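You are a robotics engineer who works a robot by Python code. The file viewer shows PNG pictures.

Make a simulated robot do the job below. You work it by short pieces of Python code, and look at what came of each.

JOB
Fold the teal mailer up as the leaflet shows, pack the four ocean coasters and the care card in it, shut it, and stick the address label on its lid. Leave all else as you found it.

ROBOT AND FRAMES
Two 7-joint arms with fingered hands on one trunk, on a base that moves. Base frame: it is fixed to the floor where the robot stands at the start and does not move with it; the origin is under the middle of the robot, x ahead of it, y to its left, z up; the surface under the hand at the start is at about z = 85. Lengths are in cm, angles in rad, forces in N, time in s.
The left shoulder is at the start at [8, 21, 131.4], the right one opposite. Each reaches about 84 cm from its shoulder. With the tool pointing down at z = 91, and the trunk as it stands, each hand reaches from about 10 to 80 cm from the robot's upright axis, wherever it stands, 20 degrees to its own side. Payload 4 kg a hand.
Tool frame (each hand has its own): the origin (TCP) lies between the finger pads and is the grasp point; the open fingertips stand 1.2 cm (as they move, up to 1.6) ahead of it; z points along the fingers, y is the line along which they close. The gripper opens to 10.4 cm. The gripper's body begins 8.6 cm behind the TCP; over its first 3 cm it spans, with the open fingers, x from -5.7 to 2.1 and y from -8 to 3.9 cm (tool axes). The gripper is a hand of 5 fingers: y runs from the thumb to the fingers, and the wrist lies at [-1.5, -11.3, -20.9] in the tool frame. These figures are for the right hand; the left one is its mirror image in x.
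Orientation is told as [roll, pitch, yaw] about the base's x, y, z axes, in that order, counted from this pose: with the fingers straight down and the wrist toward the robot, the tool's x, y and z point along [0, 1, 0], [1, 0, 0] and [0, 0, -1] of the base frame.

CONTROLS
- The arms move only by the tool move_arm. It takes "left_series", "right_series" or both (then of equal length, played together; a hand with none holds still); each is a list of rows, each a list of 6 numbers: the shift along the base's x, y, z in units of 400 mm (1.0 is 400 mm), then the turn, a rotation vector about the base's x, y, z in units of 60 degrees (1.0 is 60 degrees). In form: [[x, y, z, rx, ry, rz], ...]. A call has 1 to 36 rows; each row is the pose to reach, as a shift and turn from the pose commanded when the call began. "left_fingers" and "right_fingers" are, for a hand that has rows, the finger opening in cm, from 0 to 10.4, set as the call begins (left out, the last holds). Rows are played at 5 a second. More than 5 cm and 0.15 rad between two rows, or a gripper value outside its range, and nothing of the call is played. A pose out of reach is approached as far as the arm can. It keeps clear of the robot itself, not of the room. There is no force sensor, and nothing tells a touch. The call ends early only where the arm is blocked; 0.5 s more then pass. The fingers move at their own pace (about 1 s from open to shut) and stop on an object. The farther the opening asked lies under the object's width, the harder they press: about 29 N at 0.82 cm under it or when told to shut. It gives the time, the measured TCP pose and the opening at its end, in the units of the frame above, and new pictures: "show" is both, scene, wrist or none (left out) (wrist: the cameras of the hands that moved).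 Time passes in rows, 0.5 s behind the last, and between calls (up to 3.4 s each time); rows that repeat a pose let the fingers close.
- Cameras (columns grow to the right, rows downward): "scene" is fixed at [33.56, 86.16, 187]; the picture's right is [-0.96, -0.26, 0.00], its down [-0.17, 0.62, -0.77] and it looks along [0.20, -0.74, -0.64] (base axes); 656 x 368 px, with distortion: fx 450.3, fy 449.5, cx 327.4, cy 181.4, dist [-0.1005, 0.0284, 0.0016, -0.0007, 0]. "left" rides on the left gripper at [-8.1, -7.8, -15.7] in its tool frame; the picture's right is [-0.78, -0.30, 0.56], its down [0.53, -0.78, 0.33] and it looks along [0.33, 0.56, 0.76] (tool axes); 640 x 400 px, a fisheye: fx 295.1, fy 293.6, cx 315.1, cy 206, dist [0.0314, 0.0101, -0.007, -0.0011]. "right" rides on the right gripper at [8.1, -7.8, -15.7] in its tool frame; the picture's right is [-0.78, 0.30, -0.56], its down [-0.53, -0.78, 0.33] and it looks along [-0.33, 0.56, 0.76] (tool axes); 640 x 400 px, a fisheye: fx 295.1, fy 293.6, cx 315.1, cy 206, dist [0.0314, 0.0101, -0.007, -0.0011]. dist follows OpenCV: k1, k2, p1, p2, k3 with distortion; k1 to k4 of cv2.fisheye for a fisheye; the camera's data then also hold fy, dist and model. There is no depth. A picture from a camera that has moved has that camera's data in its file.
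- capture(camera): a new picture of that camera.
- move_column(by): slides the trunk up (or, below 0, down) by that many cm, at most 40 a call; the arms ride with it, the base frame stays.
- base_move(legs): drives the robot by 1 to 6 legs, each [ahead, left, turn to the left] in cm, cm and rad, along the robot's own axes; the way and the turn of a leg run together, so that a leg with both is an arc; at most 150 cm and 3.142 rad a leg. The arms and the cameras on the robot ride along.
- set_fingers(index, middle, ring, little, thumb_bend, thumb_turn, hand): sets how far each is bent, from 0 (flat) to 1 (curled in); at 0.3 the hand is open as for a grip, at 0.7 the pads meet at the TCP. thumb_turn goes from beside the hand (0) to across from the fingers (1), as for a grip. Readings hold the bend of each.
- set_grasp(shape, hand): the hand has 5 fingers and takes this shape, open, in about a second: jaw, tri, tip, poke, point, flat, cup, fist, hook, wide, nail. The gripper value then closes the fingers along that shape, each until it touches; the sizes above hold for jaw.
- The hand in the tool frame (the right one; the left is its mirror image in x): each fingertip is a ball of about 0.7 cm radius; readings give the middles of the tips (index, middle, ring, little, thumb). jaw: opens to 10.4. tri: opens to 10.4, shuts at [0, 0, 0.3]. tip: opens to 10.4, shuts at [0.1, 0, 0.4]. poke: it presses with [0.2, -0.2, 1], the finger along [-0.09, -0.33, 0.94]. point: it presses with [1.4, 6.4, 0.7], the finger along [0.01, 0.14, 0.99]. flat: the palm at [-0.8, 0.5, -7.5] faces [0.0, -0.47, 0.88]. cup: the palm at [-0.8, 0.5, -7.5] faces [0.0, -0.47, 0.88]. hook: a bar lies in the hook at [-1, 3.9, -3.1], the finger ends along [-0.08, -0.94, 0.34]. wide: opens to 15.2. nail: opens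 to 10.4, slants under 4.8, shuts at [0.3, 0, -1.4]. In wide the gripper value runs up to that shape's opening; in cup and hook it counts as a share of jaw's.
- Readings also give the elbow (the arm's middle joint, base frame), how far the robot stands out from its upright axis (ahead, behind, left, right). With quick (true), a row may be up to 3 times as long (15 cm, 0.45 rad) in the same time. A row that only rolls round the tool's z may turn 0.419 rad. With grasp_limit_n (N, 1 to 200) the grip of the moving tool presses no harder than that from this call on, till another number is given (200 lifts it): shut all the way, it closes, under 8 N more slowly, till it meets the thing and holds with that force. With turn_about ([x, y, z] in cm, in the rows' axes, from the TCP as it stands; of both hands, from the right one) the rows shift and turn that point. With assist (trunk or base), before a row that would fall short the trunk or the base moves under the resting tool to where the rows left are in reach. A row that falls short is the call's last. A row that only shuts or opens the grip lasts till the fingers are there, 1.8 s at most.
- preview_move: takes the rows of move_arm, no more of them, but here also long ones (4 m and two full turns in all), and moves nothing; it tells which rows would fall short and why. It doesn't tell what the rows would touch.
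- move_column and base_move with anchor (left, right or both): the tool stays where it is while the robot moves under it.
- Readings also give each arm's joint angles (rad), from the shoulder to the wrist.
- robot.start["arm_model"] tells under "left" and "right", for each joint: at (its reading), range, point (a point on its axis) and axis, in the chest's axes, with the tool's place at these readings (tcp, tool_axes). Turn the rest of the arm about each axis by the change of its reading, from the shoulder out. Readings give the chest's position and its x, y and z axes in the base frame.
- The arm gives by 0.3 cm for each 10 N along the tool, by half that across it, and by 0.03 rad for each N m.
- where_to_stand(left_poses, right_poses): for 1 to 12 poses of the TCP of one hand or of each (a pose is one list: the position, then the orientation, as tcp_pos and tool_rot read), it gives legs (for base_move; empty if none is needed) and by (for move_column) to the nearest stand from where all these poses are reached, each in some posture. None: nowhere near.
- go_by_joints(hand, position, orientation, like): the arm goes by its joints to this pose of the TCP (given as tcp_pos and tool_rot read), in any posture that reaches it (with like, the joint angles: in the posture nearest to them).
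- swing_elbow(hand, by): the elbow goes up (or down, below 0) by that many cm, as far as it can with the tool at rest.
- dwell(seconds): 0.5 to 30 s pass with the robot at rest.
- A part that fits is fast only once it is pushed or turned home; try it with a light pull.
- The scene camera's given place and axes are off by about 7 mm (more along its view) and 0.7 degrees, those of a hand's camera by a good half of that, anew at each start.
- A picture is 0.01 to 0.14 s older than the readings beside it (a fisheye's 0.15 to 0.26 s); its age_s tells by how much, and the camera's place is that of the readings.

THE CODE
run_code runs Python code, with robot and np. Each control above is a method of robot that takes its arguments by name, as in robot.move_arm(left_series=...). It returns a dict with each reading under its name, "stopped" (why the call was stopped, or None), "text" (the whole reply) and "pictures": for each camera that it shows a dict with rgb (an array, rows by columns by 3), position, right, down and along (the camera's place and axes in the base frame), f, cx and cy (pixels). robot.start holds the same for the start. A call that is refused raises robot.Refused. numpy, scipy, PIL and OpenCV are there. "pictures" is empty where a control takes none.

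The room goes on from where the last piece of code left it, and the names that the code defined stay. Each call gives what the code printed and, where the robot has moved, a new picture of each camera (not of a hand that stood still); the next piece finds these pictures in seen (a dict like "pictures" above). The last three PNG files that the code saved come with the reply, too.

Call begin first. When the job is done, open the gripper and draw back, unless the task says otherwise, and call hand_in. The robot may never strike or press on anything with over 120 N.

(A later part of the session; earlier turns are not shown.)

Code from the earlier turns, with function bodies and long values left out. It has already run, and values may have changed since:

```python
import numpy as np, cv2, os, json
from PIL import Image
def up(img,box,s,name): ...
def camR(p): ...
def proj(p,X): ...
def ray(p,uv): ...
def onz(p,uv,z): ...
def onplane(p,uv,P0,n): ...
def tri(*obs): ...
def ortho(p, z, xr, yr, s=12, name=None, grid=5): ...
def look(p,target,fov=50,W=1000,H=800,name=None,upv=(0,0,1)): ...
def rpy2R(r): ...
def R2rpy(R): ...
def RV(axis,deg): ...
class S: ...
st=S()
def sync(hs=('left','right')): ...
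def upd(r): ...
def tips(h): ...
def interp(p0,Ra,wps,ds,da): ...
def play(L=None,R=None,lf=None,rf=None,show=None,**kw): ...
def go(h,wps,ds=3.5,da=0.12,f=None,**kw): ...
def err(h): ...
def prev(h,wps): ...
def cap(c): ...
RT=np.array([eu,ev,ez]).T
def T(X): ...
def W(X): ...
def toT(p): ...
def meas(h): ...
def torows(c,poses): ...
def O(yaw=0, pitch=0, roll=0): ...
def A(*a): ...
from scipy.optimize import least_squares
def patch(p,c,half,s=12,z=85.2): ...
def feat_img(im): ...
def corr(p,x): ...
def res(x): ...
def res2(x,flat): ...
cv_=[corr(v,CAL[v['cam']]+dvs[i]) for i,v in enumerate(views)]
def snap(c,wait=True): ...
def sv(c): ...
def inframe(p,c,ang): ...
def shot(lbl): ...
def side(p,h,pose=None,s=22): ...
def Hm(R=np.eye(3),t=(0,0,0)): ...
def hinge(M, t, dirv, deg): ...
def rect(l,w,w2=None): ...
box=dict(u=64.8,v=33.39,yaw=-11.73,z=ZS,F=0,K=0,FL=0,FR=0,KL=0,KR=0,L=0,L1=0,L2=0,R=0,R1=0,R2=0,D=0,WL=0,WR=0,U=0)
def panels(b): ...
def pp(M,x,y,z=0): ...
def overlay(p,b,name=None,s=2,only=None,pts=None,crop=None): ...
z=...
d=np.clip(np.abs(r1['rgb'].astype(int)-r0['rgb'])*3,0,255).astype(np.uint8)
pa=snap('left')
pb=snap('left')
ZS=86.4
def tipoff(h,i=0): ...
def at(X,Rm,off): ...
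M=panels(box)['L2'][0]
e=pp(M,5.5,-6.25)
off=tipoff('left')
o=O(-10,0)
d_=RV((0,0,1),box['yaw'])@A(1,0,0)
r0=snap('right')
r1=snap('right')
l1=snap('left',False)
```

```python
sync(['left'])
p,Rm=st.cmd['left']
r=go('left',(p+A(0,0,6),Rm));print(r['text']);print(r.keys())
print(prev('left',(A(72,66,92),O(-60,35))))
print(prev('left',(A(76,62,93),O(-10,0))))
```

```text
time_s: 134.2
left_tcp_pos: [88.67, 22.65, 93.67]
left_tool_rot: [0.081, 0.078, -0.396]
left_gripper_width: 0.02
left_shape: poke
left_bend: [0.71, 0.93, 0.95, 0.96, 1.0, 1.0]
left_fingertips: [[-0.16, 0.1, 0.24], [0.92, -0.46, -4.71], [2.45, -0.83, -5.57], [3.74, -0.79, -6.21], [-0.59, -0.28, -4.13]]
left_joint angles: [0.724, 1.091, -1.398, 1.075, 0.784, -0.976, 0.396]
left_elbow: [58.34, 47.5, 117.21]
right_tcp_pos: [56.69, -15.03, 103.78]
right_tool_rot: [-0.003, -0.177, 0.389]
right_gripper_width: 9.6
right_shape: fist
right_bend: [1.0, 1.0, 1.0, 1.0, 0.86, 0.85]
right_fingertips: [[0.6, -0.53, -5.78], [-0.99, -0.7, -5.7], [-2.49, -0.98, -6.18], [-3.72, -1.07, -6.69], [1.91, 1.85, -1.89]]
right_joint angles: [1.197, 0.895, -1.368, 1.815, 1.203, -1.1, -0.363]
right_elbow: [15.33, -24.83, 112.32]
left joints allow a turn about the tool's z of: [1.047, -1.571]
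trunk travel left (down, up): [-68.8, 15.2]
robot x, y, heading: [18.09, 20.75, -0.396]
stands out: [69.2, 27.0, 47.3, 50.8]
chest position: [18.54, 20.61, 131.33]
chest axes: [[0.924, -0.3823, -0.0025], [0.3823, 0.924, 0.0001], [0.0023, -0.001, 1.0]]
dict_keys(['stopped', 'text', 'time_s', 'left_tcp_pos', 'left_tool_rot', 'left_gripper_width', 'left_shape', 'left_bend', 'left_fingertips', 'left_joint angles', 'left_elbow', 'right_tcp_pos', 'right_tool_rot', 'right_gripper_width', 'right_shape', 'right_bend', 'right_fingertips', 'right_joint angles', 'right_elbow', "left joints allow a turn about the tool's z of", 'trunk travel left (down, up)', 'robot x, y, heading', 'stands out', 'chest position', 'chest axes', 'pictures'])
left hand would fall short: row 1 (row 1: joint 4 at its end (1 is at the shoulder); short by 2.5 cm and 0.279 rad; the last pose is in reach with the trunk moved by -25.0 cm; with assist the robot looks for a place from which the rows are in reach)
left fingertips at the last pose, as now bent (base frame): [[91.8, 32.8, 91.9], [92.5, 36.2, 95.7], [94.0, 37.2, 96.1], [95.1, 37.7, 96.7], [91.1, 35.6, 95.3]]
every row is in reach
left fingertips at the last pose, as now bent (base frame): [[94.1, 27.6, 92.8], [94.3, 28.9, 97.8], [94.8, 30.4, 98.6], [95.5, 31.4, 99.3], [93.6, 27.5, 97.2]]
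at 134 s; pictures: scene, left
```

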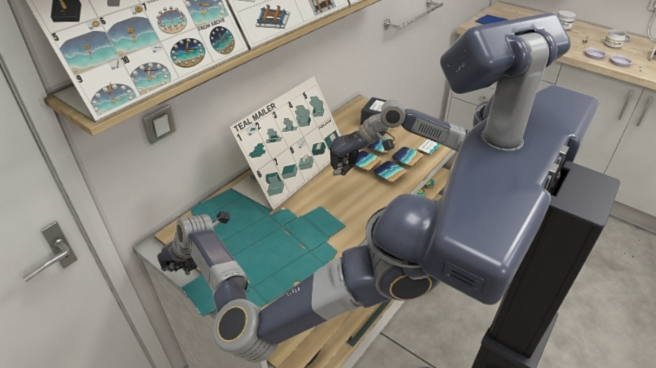

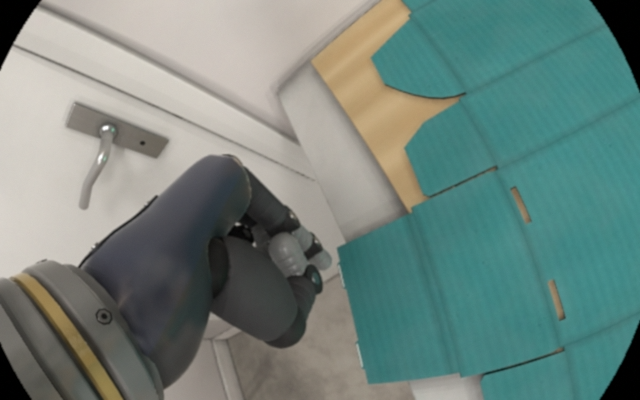

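```python
class Short(Exception): pass
def play(L=None,R=None,lf=None,rf=None,show=None,check=True,**kw):
    n=max(len(L) if L else 0,len(R) if R else 0)
    seq={}
    if L: seq['left']=list(L)+[L[-1]]*(n-len(L))
    if R: seq['right']=list(R)+[R[-1]]*(n-len(R))
    for i in range(0,n,36):
        a={}
        for h in seq: a[h+'_series']=torows(st.cmd[h],seq[h][i:i+36])
        if check:
            t=robot.preview_move(**a)['text']
            if 'fall short' in t: raise Short(t)
        a.update(kw)
        if i==0:
            if lf is not None:a['left_fingers']=lf
            if rf is not None:a['right_fingers']=rf
        if show and i+36>=n:a['show']=show
        r=upd(robot.move_arm(**a))
        for h in seq: st.cmd[h]=seq[h][i:i+36][-1]
        if r.get('stopped') or 'short' in r['text']:
            print('!!',[l for l in r['text'].split('\n') if 'short' in l or 'block' in l or 'stop' in l],{h:err(h) for h in seq})
            sync(list(seq)); raise Short('stopped/short')
        for h in seq:
            e=err(h)
            if np.linalg.norm(e[0])>1.0 or np.linalg.norm(e[1])>4: print('big error',h,e)
    return r
go('left',[at(A(*(e+d_*2.0)[:2],90),o,off),at(A(*(e+d_*2.0)[:2],86.4),o,off)],ds=2)
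print(err('left'))
r0=snap('right');l0=snap('left',False)
for k in (1.0,0.6,0.2,-0.2,-0.6):
    go('left',at(A(*(e+d_*k)[:2],86.4),o,off));print(k,err('left'),tips('left')[0],tipoff('left'))
r1=snap('right');l1=snap('left',False)
Image.fromarray(np.vstack([overlay(r1,box,pts=tips('left')[:1]),overlay(l1,box,pts=tips('left')[:1])])).save('a.png')
```

```text
(array([0.18, 0.28, 0.15]), array([ 0.11,  0.27, -0.02]))
1.0 (array([-0.08,  0.28,  0.13]), array([ 0.11,  0.27, -0.02])) [76.64 55.52 86.53] [-0.16  0.1   0.24]
0.6 (array([0.15, 0.14, 0.09]), array([0.11, 0.27, 0.1 ])) [76.47 55.46 86.49] [-0.16  0.1   0.24]
0.2 (array([0.1 , 0.07, 0.22]), array([ 0.11,  0.27, -0.02])) [76.03 55.47 86.62] [-0.16  0.1   0.24]
-0.2 (array([ 0.05,  0.17, -0.08]), array([0.11, 0.27, 0.1 ])) [75.59 55.65 86.32] [-0.16  0.1   0.24]
-0.6 (array([0.12, 0.04, 0.17]), array([0.11, 0.27, 0.1 ])) [75.27 55.61 86.57] [-0.16  0.1   0.24]
at 140 s; pictures: scene, left, a.png
```

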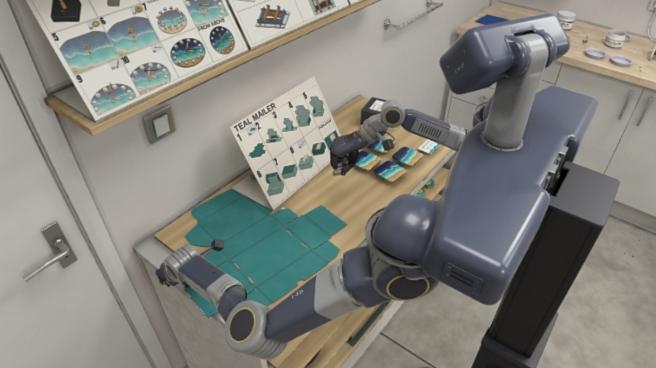

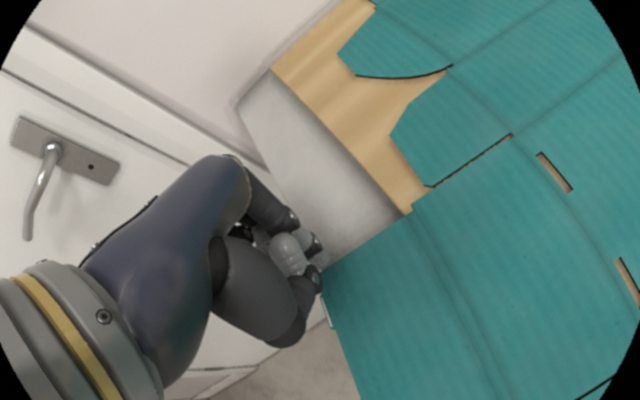

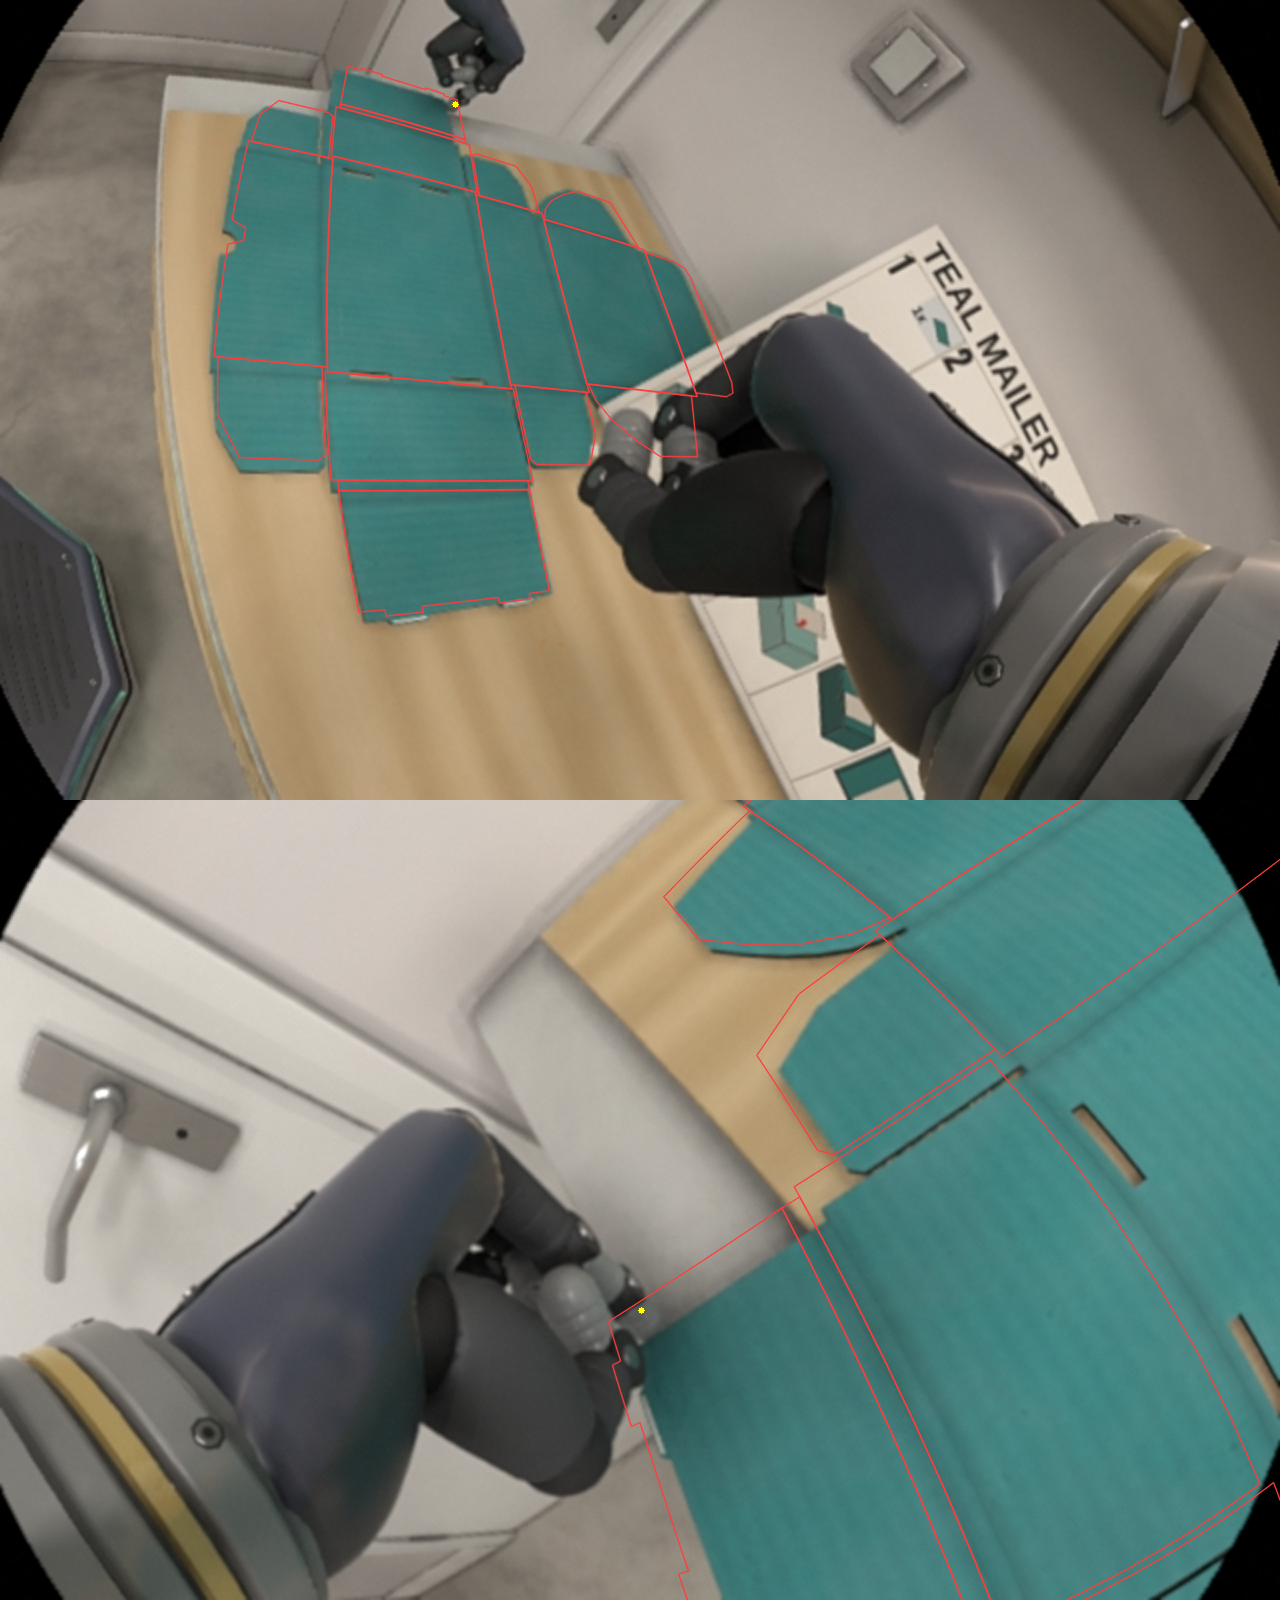

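```python
def teal(p):
    im=p['rgb'].astype(np.float32);return (im[...,1]-im[...,0])/(im.sum(-1)/3+15)
def outline(b,keys=None):
    Pn=panels(b);out=[]
    E={'F':[((7.15,-9.5),(7.15,-2)),((7.15,2),(7.15,9.5))],
       'FL':[((6.35,1),(6.35,5))],'FR':[((6.35,-5),(6.35,-1))],'KL':[((6.35,-5),(6.35,-1))],'KR':[((6.35,1),(6.35,5))],
       'L2':[((1,-6.41),(6.5,-6.17)),((6.5,6.17),(1,6.41)),((7,-2),(7,2))],'R2':[((1,-6.41),(6.5,-6.17)),((6.5,6.17),(1,6.41)),((7,-2),(7,2))],
       'WL':[((6.35,-10),(6.35,-6))],'U':[((6.4,-6),(6.4,6)),((4.4,8.85),(.5,8.85))]}
    for k,es in E.items():
        if keys and k not in keys: continue
        for a_,b_ in es:
            a_,b_=A(*a_),A(*b_);t=(b_-a_)/np.linalg.norm(b_-a_);n=A(t[1],-t[0])
            for s in np.linspace(0,1,6):
                q=a_+(b_-a_)*s;out.append((k,q,n))
    return out
from scipy.ndimage import map_coordinates
def fitflat(ps,b,keys=None,var=('u','v','yaw'),rng=1.5):
    b=dict(b)
    for it,rg in enumerate((rng,0.7,0.5)):
        Pn=panels(b);ob=[]
        for p in ps:
            g=teal(p)
            for k,q,n in outline(b,keys):
                ss=np.linspace(-rg,rg,41);X=np.array([pp(Pn[k][0],*(q+n*s)) for s in ss]);uv=proj(p,X)
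                if uv.min()<2 or uv[:,0].max()>g.shape[1]-3 or uv[:,1].max()>g.shape[0]-3: continue
                pr=map_coordinates(g,[uv[:,1],uv[:,0]],order=1)
                if pr[:4].mean()<0.35 or pr[-4:].mean()>0.15: continue
                mid=(pr[:4].mean()+pr[-4:].mean())/2;i=np.argmax(pr<mid)
                ob.append((p,k,q,n,uv[i-1]+(uv[i]-uv[i-1])*(pr[i-1]-mid)/(pr[i-1]-pr[i])))
        def f(x):
            bb=dict(b);bb.update(zip(var,x));Pn=panels(bb);r=[]
            for p,k,q,n,uv in ob:
                M=Pn[k][0];X=onplane(p,uv,M[:3,3],M[:3,2]);l=(np.linalg.inv(M)@np.r_[X,1])[:2];r.append((l-q)@n)
            return np.r_[r,(x-[b[k] for k in var])*0.01]
        s=least_squares(f,[b[k] for k in var],loss='soft_l1',f_scale=0.1);b.update({k:round(float(v),2) for k,v in zip(var,s.x)})
    print({k:b[k] for k in var},len(ob),np.median(np.abs(s.fun)).round(2));return b
go('left',(st.cmd['left'][0]+A(1,0,8),st.cmd['left'][1]))
upd(robot.set_grasp(shape='wide',hand='left'))
go('left',(A(67,56,96),O(-10)),f=14.5)
l1=snap('left');print(st.r['left_fingertips'],st.r['left_gripper_width'])
box=fitflat([l1,r1],box)
overlay(l1,box,'a.png',pts=tips('left'))
M=panels(box)['L2'][0];print(pp(M,3.5,6.3),pp(M,3.5,-6.3))
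go('left',st.cmd['left'],f=12.5);print(st.r['left_fingertips'],st.r['left_gripper_width'])
go('left',st.cmd['left'],f=15);print(st.r['left_fingertips'],st.r['left_gripper_width'])
```

```text
[[-0.56, 7.91, -1.12], [1.08, 7.99, -1.01], [2.71, 8.01, -1.39], [4.54, 7.51, -3.46], [0.01, -8.01, -1.25]] 14.37
{'u': 64.18, 'v': 32.8, 'yaw': -10.12} 93 0.06
[61.8  55.32 86.4 ] [74.2 53.1 86.4]
[[-0.6, 6.86, -0.29], [1.15, 6.93, -0.18], [2.73, 6.98, -0.58], [4.24, 6.46, -2.44], [0.03, -6.89, -0.35]] 12.45
[[-0.54, 8.18, -1.31], [1.08, 8.13, -1.2], [2.89, 8.21, -1.59], [4.49, 7.71, -3.69], [0.0, -8.25, -1.42]] 14.86
at 145 s; pictures: scene, left, a.png
```

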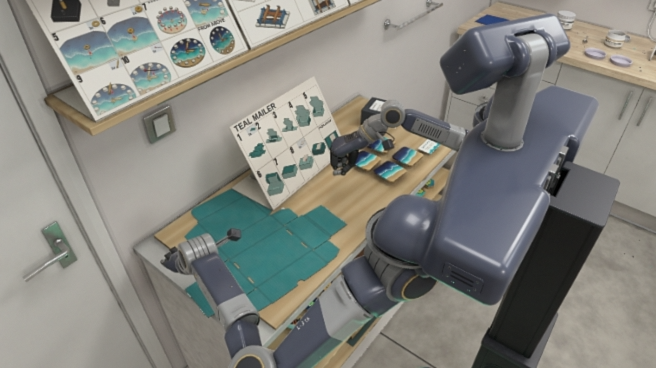

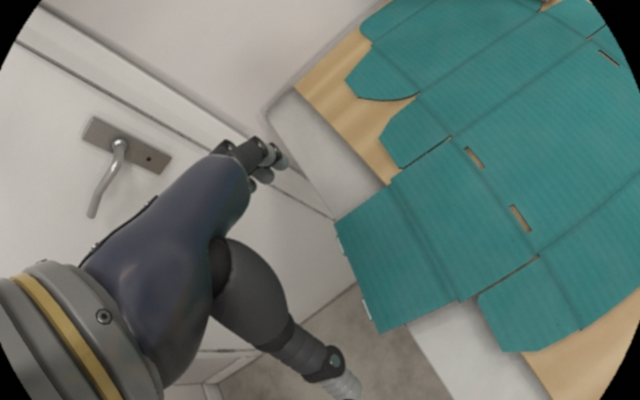

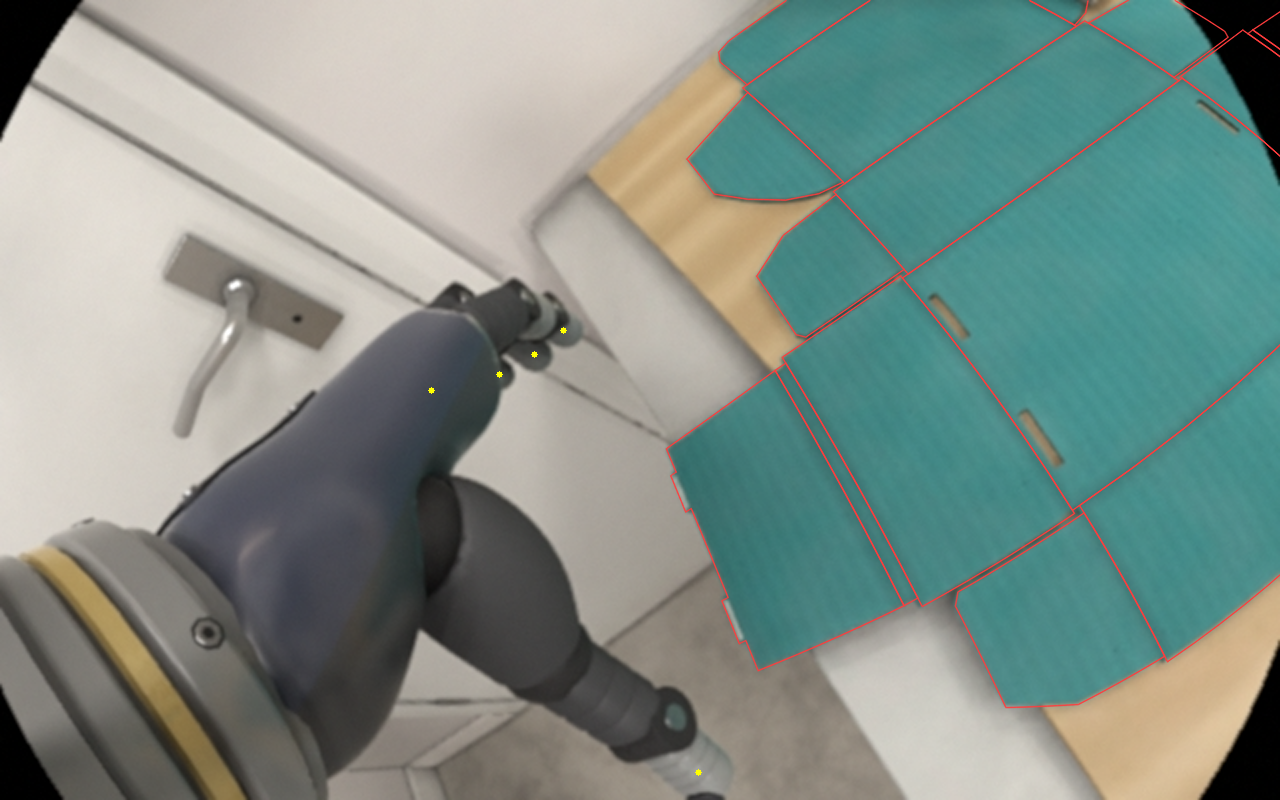

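```python
c=pp(M,3.0,0);o=O(box['yaw'])
go('left',[(A(c[0],c[1],90),o),(A(c[0],c[1],86.1),o)],ds=1.5);print(err('left'))
play(L=[st.cmd['left']]*4,lf=11.0,grasp_limit_n=12)
print(st.r['left_gripper_width'],tips('left'),err('left'))
r0=snap('right')
go('left',(A(c[0]-0.5,c[1]+2,86.1),o),ds=0.5)
print(st.r['left_gripper_width'],tips('left'),err('left'))
r1=snap('right');l1=snap('left',False)
box=fitflat([l1,r1],{**box,'u':box['u']-.5,'v':box['v']+2})
d=np.clip(np.abs(r1['rgb'].astype(int)-r0['rgb'])*3,0,255).astype(np.uint8)
Image.fromarray(np.vstack([overlay(r1,box,pts=tips('left')),cv2.resize(d,None,fx=2,fy=2)])).save('a.png')
```

```text
(array([ 0.02, -0.11, -0.01]), array([-0.01,  0.29,  0.05]))
10.94 [[73.07 52.32 85.9 ]
 [73.74 53.84 86.09]
 [74.06 55.45 86.34]
 [73.93 57.07 88.17]
 [61.93 54.8  86.63]] (array([0.12, 0.03, 0.33]), array([-0.03,  0.18,  0.16]))
10.99 [[72.47 54.43 85.74]
 [73.25 55.85 85.76]
 [73.36 57.53 86.16]
 [73.3  59.26 87.72]
 [61.04 57.04 86.38]] (array([0.13, 0.13, 0.09]), array([0.08, 0.1 , 0.05]))
{'u': 62.96, 'v': 32.43, 'yaw': -6.63} 76 0.06
at 152 s; pictures: scene, left, a.png
```

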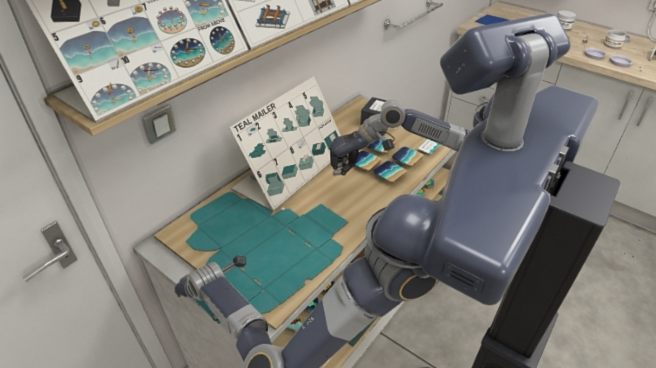

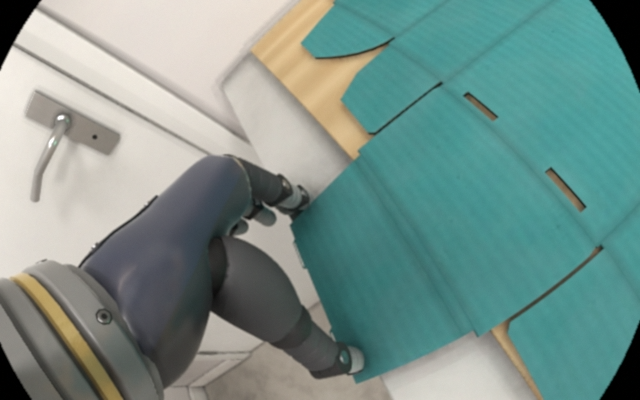

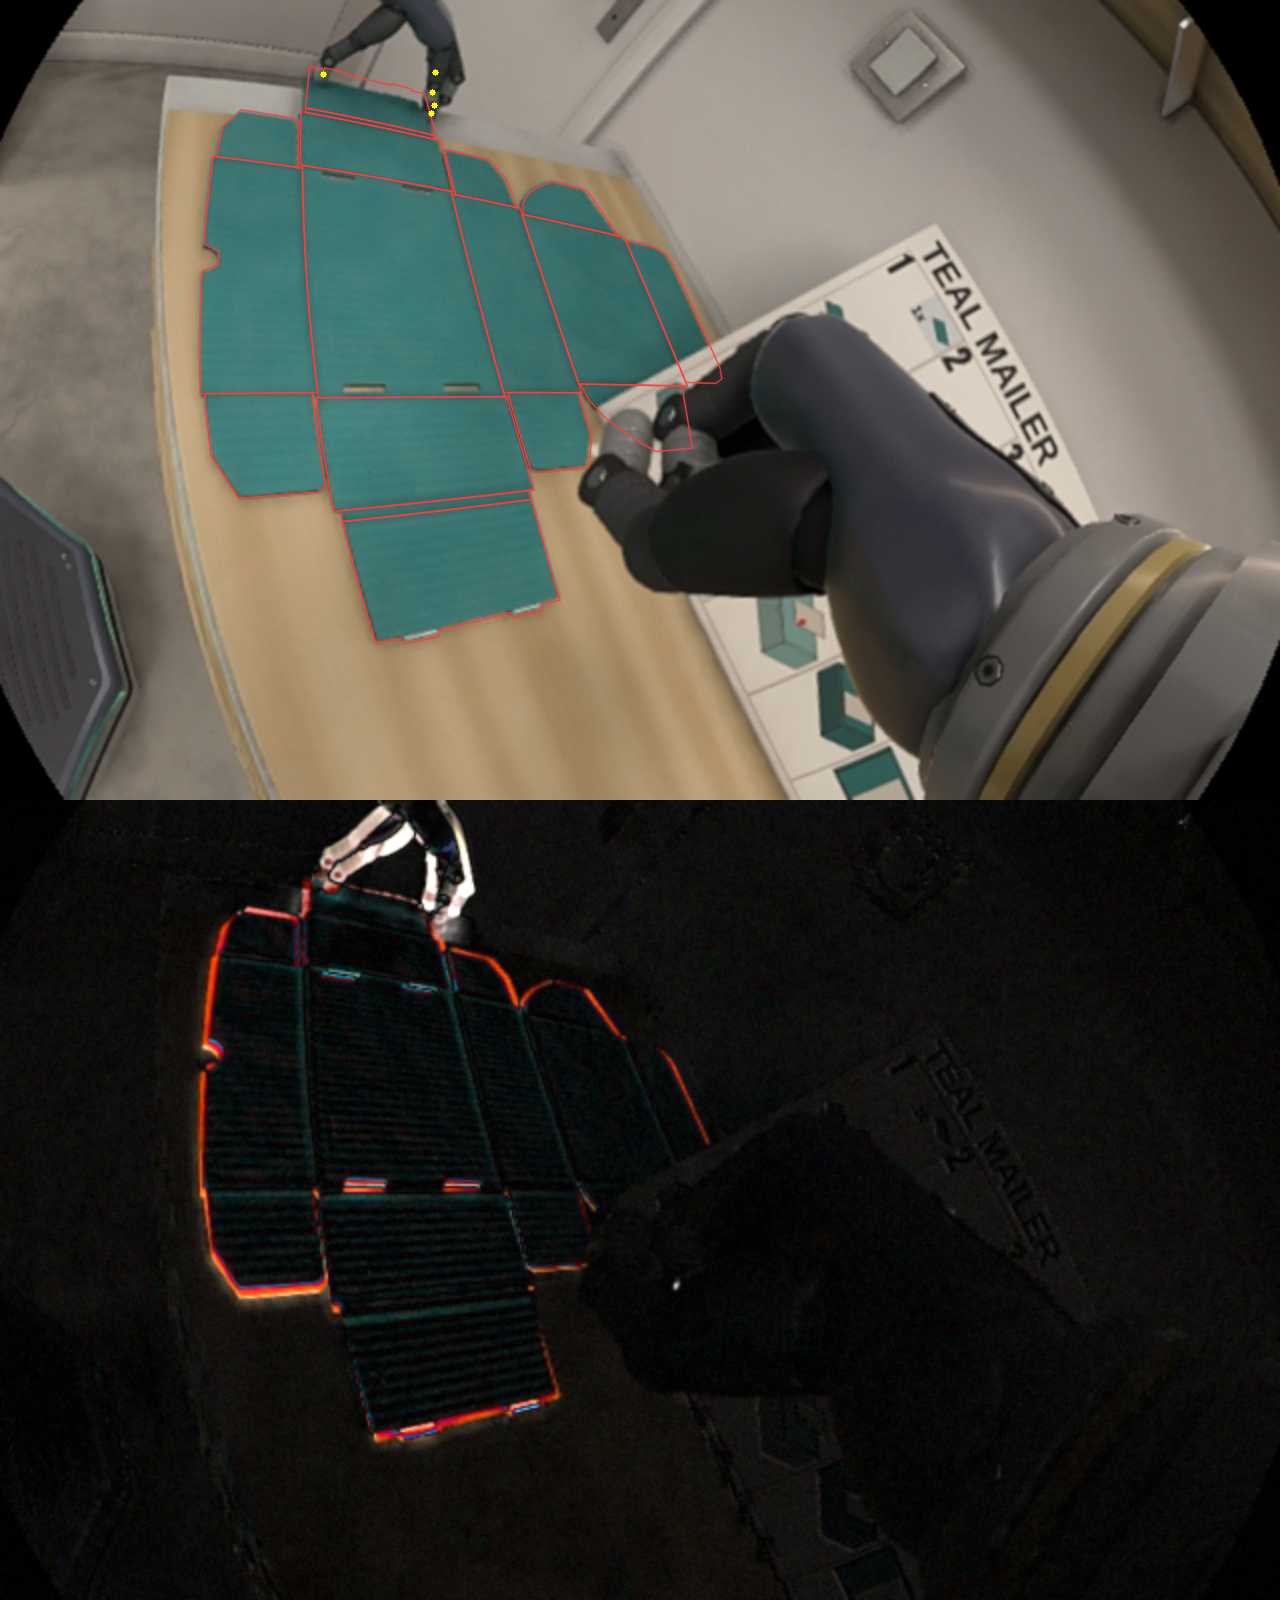

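```python
play(L=[st.cmd['left']]*2,lf=13.5,grasp_limit_n=200)
go('left',(st.cmd['left'][0]+A(0,0,8),st.cmd['left'][1]))
upd(robot.set_grasp(shape='poke',hand='left'));upd(robot.dwell(seconds=0.5))
off=tipoff('left');o=O(-10,0)
l1=snap('left');r1=snap('right',False);box=fitflat([l1,r1],box)
M=panels(box)['L2'][0];e=pp(M,4.5,-6.27);print(e)
go('left',[at(A(e[0]+2,e[1],92),o,off),at(A(e[0]+2,e[1],86.3),o,off)],ds=2)
go('left',at(A(e[0]-5,e[1]-0.5,86.3),o,off),ds=0.7);print(err('left'))
r1=snap('right');l1=snap('left',False)
box=fitflat([l1,r1],{**box,'u':box['u']-3,'v':box['v']-1,'yaw':box['yaw']+8},rng=2.5)
Image.fromarray(np.vstack([overlay(r1,box,pts=tips('left')[:1]),overlay(l1,box,pts=tips('left')[:1])])).save('a.png')
```

```text
{'u': 62.9, 'v': 32.2, 'yaw': -6.29} 89 0.04
[71.62 54.13 86.4 ]
(array([0.07, 0.08, 0.03]), array([-0.3 , -0.06, -0.02]))
{'u': 60.43, 'v': 29.23, 'yaw': 2.23} 89 0.08
at 162 s; pictures: scene, left, a.png
```

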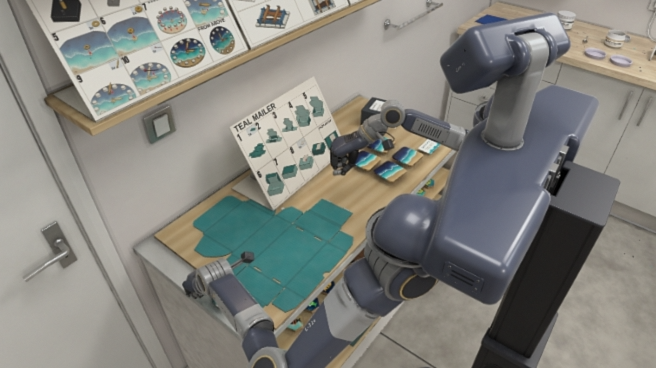

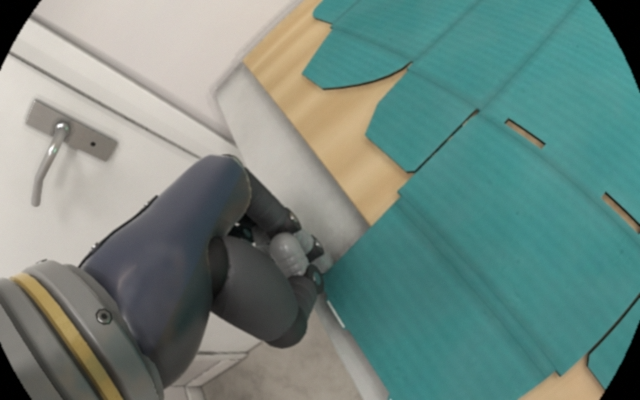

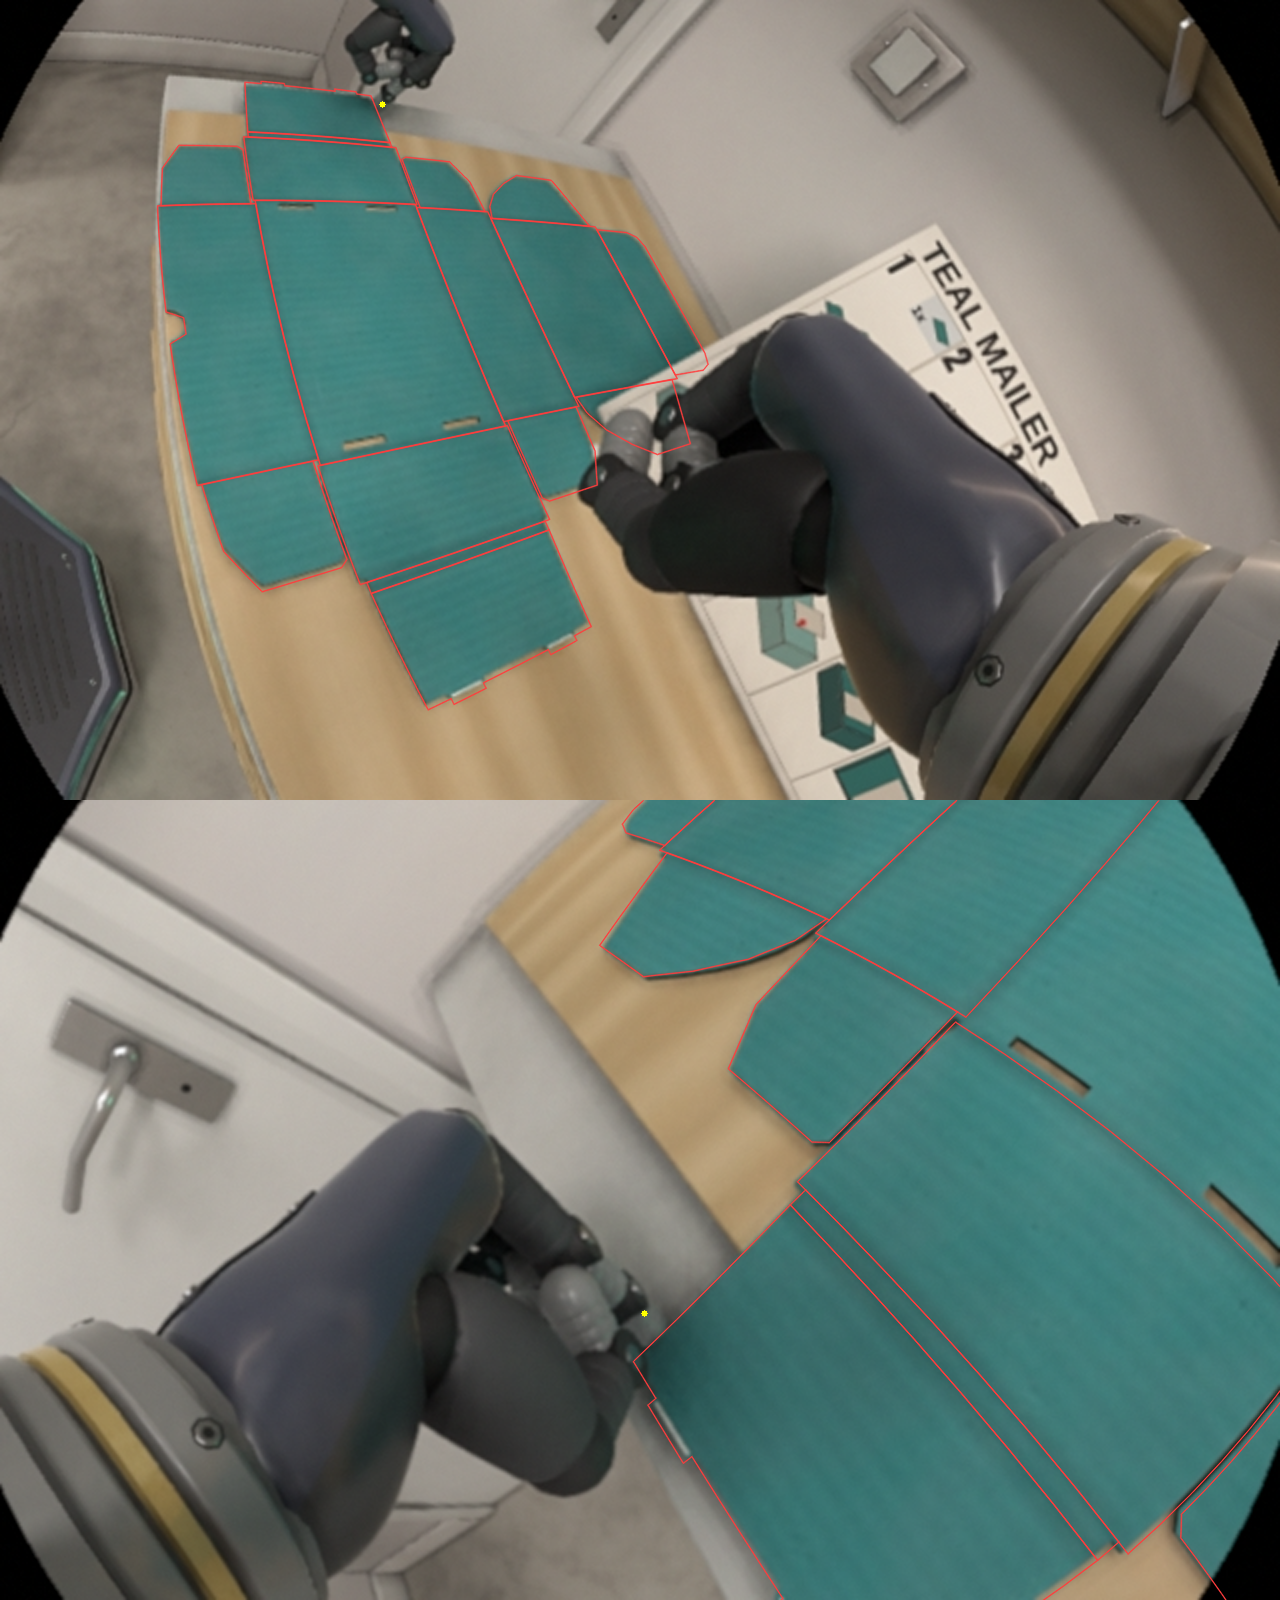

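```python
upd(robot.set_grasp(shape='poke',hand='right'))
oR=O(20,15)
go('right',(A(52,15,95),oR));offR=tipoff('right');print(offR)
e=pp(panels(box)['FR'][0],2.5,-3.5);print(e)
go('right',[at(A(e[0],e[1],89),oR,offR),at(A(e[0],e[1],86.9),oR,offR)],ds=1);print(err('right'),tips('right')[0])
s0=snap('scene');r0=snap('right',False)
p_,R_=st.cmd['left']
go('left',(p_+A(-3,-0.3,0),R_),ds=0.6);print(err('left'))
r1=snap('right');l1=snap('left',False);s1=snap('scene',False)
box=fitflat([l1,r1],{**box,'u':box['u']-1.2,'v':box['v']+.8,'yaw':box['yaw']+4.5},rng=2)
d=np.clip(np.abs(r1['rgb'].astype(int)-r0['rgb'])*3,0,255).astype(np.uint8)
Image.fromarray(np.vstack([overlay(r1,box,pts=tips('left')[:1]),cv2.resize(d,None,fx=2,fy=2)])).save('a.png')
```

```text
[0.19 0.12 0.33]
[50.73 16.29 86.4 ]
(array([0.04, 0.27, 0.22]), array([-0.02, -0.26,  0.09])) [50.65 16.56 87.08]
(array([ 0.1 ,  0.08, -0.06]), array([-0.28,  0.05, -0.02]))
{'u': 59.53, 'v': 29.57, 'yaw': 6.37} 60 0.03
at 170 s; pictures: scene, right, left, a.png
```

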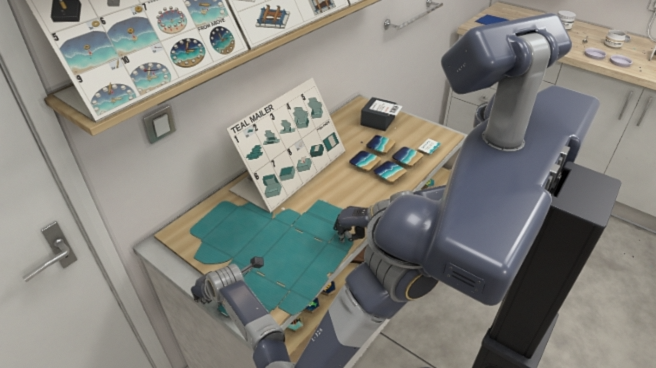

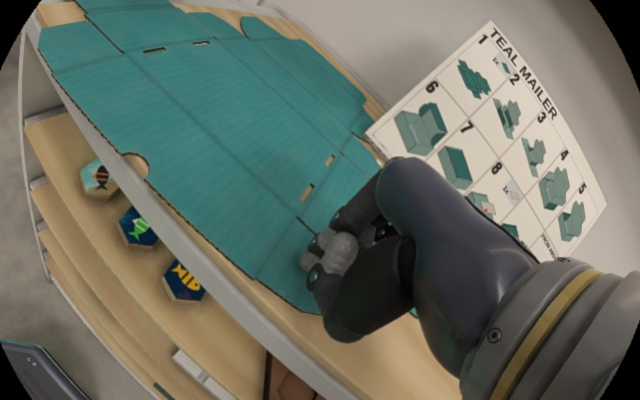

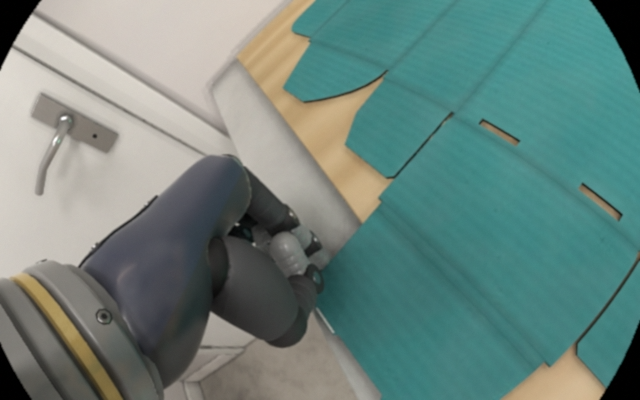

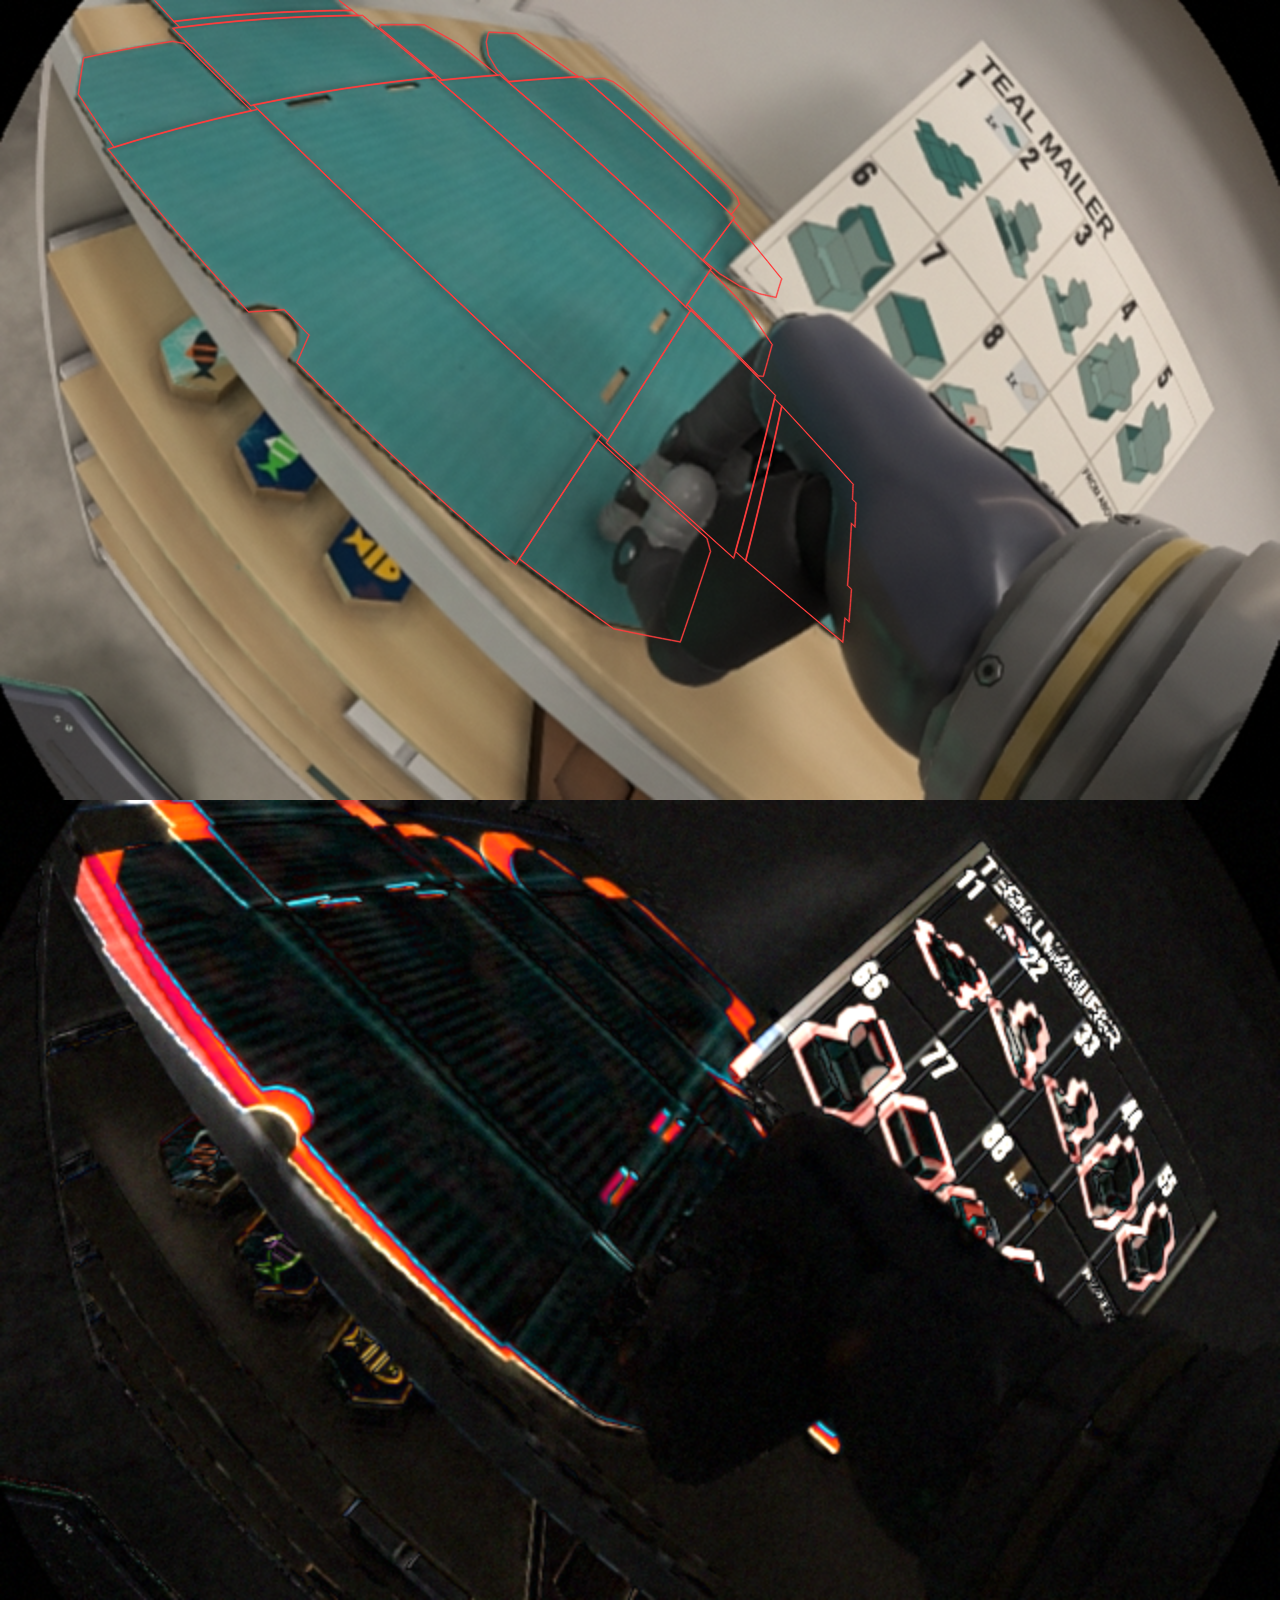

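```python
go('right',(st.cmd['right'][0]+A(0,0,6),st.cmd['right'][1]))
go('right',(A(58,8,104),O(45,10)))
p_,R_=st.cmd['left']
go('left',(p_+A(-2.5,-0.8,0),R_),ds=0.6);print(err('left'))
go('left',(p_+A(-1.5,-0.8,10),R_))
go('left',(A(62,50,103),O(-20,0)))
r1=snap('right');l1=snap('left',False)
box=fitflat([l1,r1],{**box,'u':box['u']-1.1,'v':box['v']-1.5,'yaw':box['yaw']+3.8},rng=2)
ortho(l1,86.4,(38,104),(0,60),14,'a.png')
ortho(cv_[3],86.4,(38,104),(0,60),14,'b.png')
```

```text
(array([0.04, 0.08, 0.06]), array([-0.28,  0.05, -0.02]))
{'u': 58.54, 'v': 28.33, 'yaw': 10.27} 94 0.08
at 176 s; pictures: scene, right, left, a.png, b.png
```

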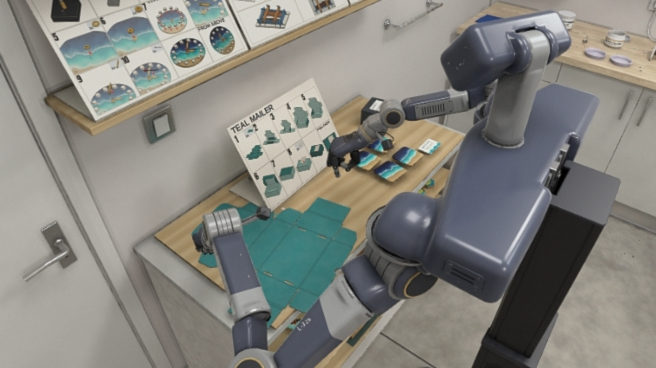

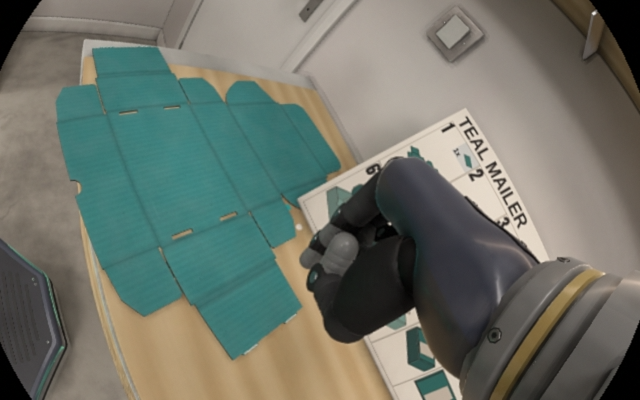

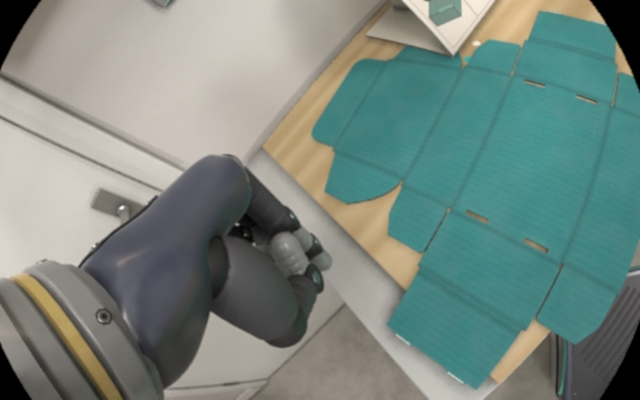

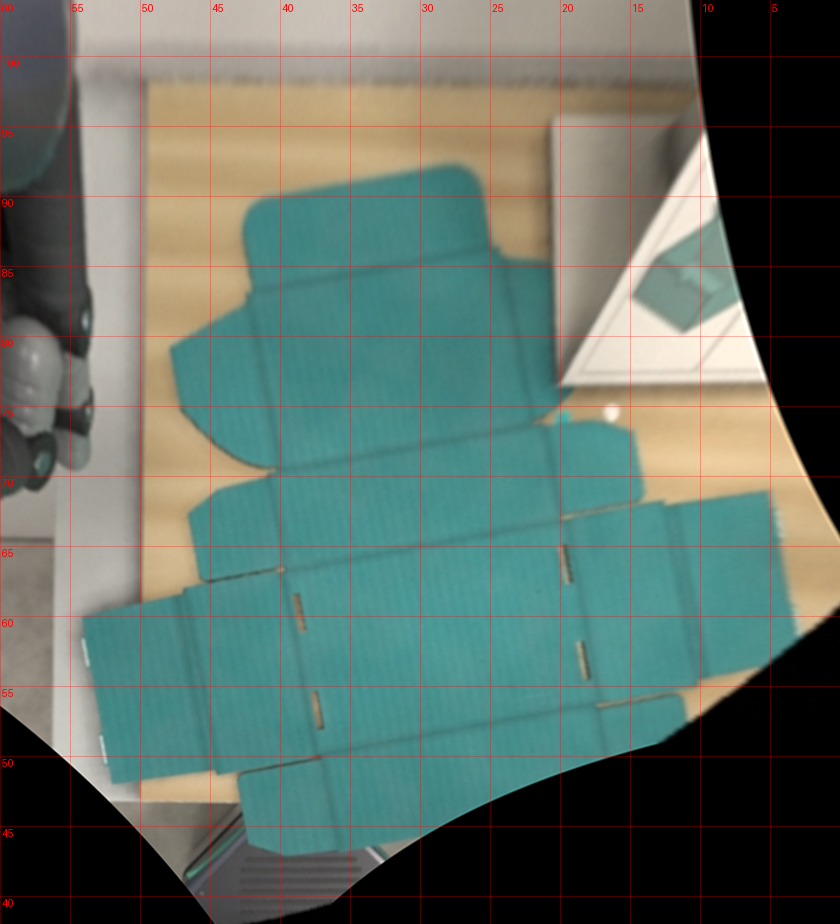

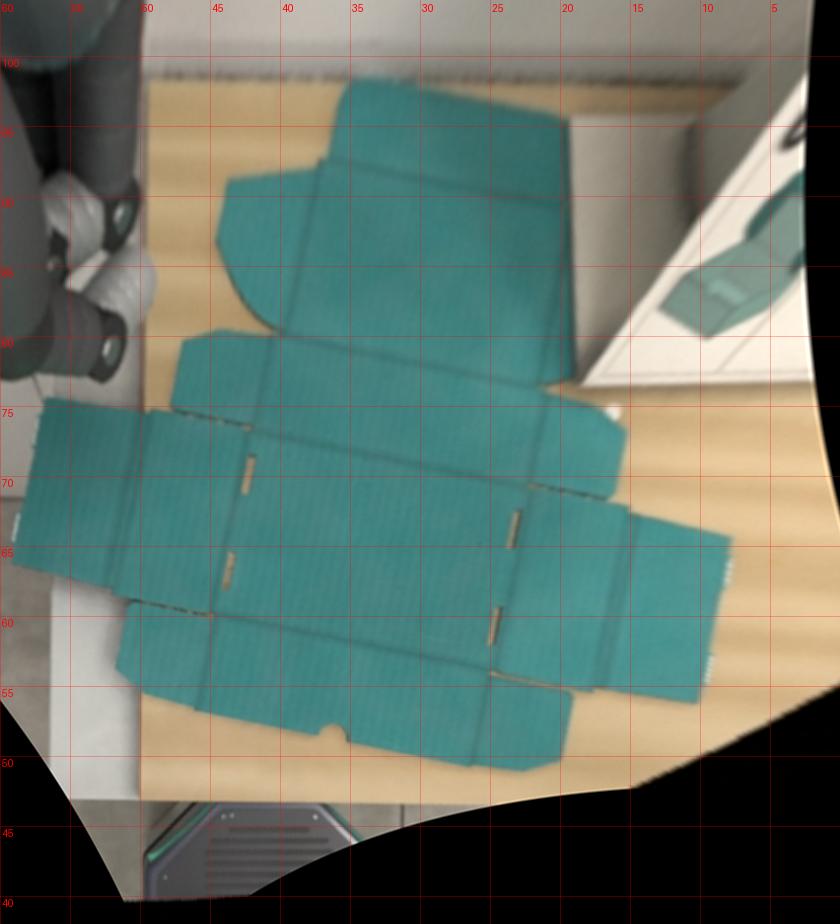

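```python
def pv(h,pose):
    t=prev(h,pose).split('\n')[0];return t[:260]
for yaw in (10,-20,-45,-70):
    for pit in (90,70,55):
        print(yaw,pit,pv('left',(A(44.3,34,86.3),O(yaw,pit))))
def wts(L=None,R=None):
    a={}
    if L:a['left_poses']=[list(map(float,np.r_[W(p),R2rpy(RT@Rm)])) for p,Rm in L]
    if R:a['right_poses']=[list(map(float,np.r_[W(p),R2rpy(RT@Rm)])) for p,Rm in R]
    r=robot.where_to_stand(**a);return r['text'] if isinstance(r,dict) else r
print(wts(L=[(A(44.3,34,86.3),O(0,p_)) for p_ in (90,60,30,0,-25)],R=[(A(72,20,93),O(10,10))]))
```

```text
10 90 every row is in reach
10 70 every row is in reach
10 55 every row is in reach
-20 90 every row is in reach
-20 70 every row is in reach
-20 55 every row is in reach
-45 90 every row is in reach
-45 70 every row is in reach
-45 55 every row is in reach
-70 90 left hand would fall short: row 1 (row 1: joint 5, 6 at its end (1 is at the shoulder); short by 1.1 cm and 0.07 rad; the last pose is in reach with the trunk moved by -10.0 cm; with assist the robot looks for a place from which the rows are in reach)
-70 70 every row is in reach
-70 55 every row is in reach
code29:12: UserWarning: Gimbal lock detected. Setting third angle to zero since it is not possible to uniquely determine all angles.
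  print(wts(L=[(A(44.3,34,86.3),O(0,p_)) for p_ in (90,60,30,0,-25)],R=[(A(72,20,93),O(10,10))]))
legs: []
by: -10.0
at 176 s; pictures: scene
```

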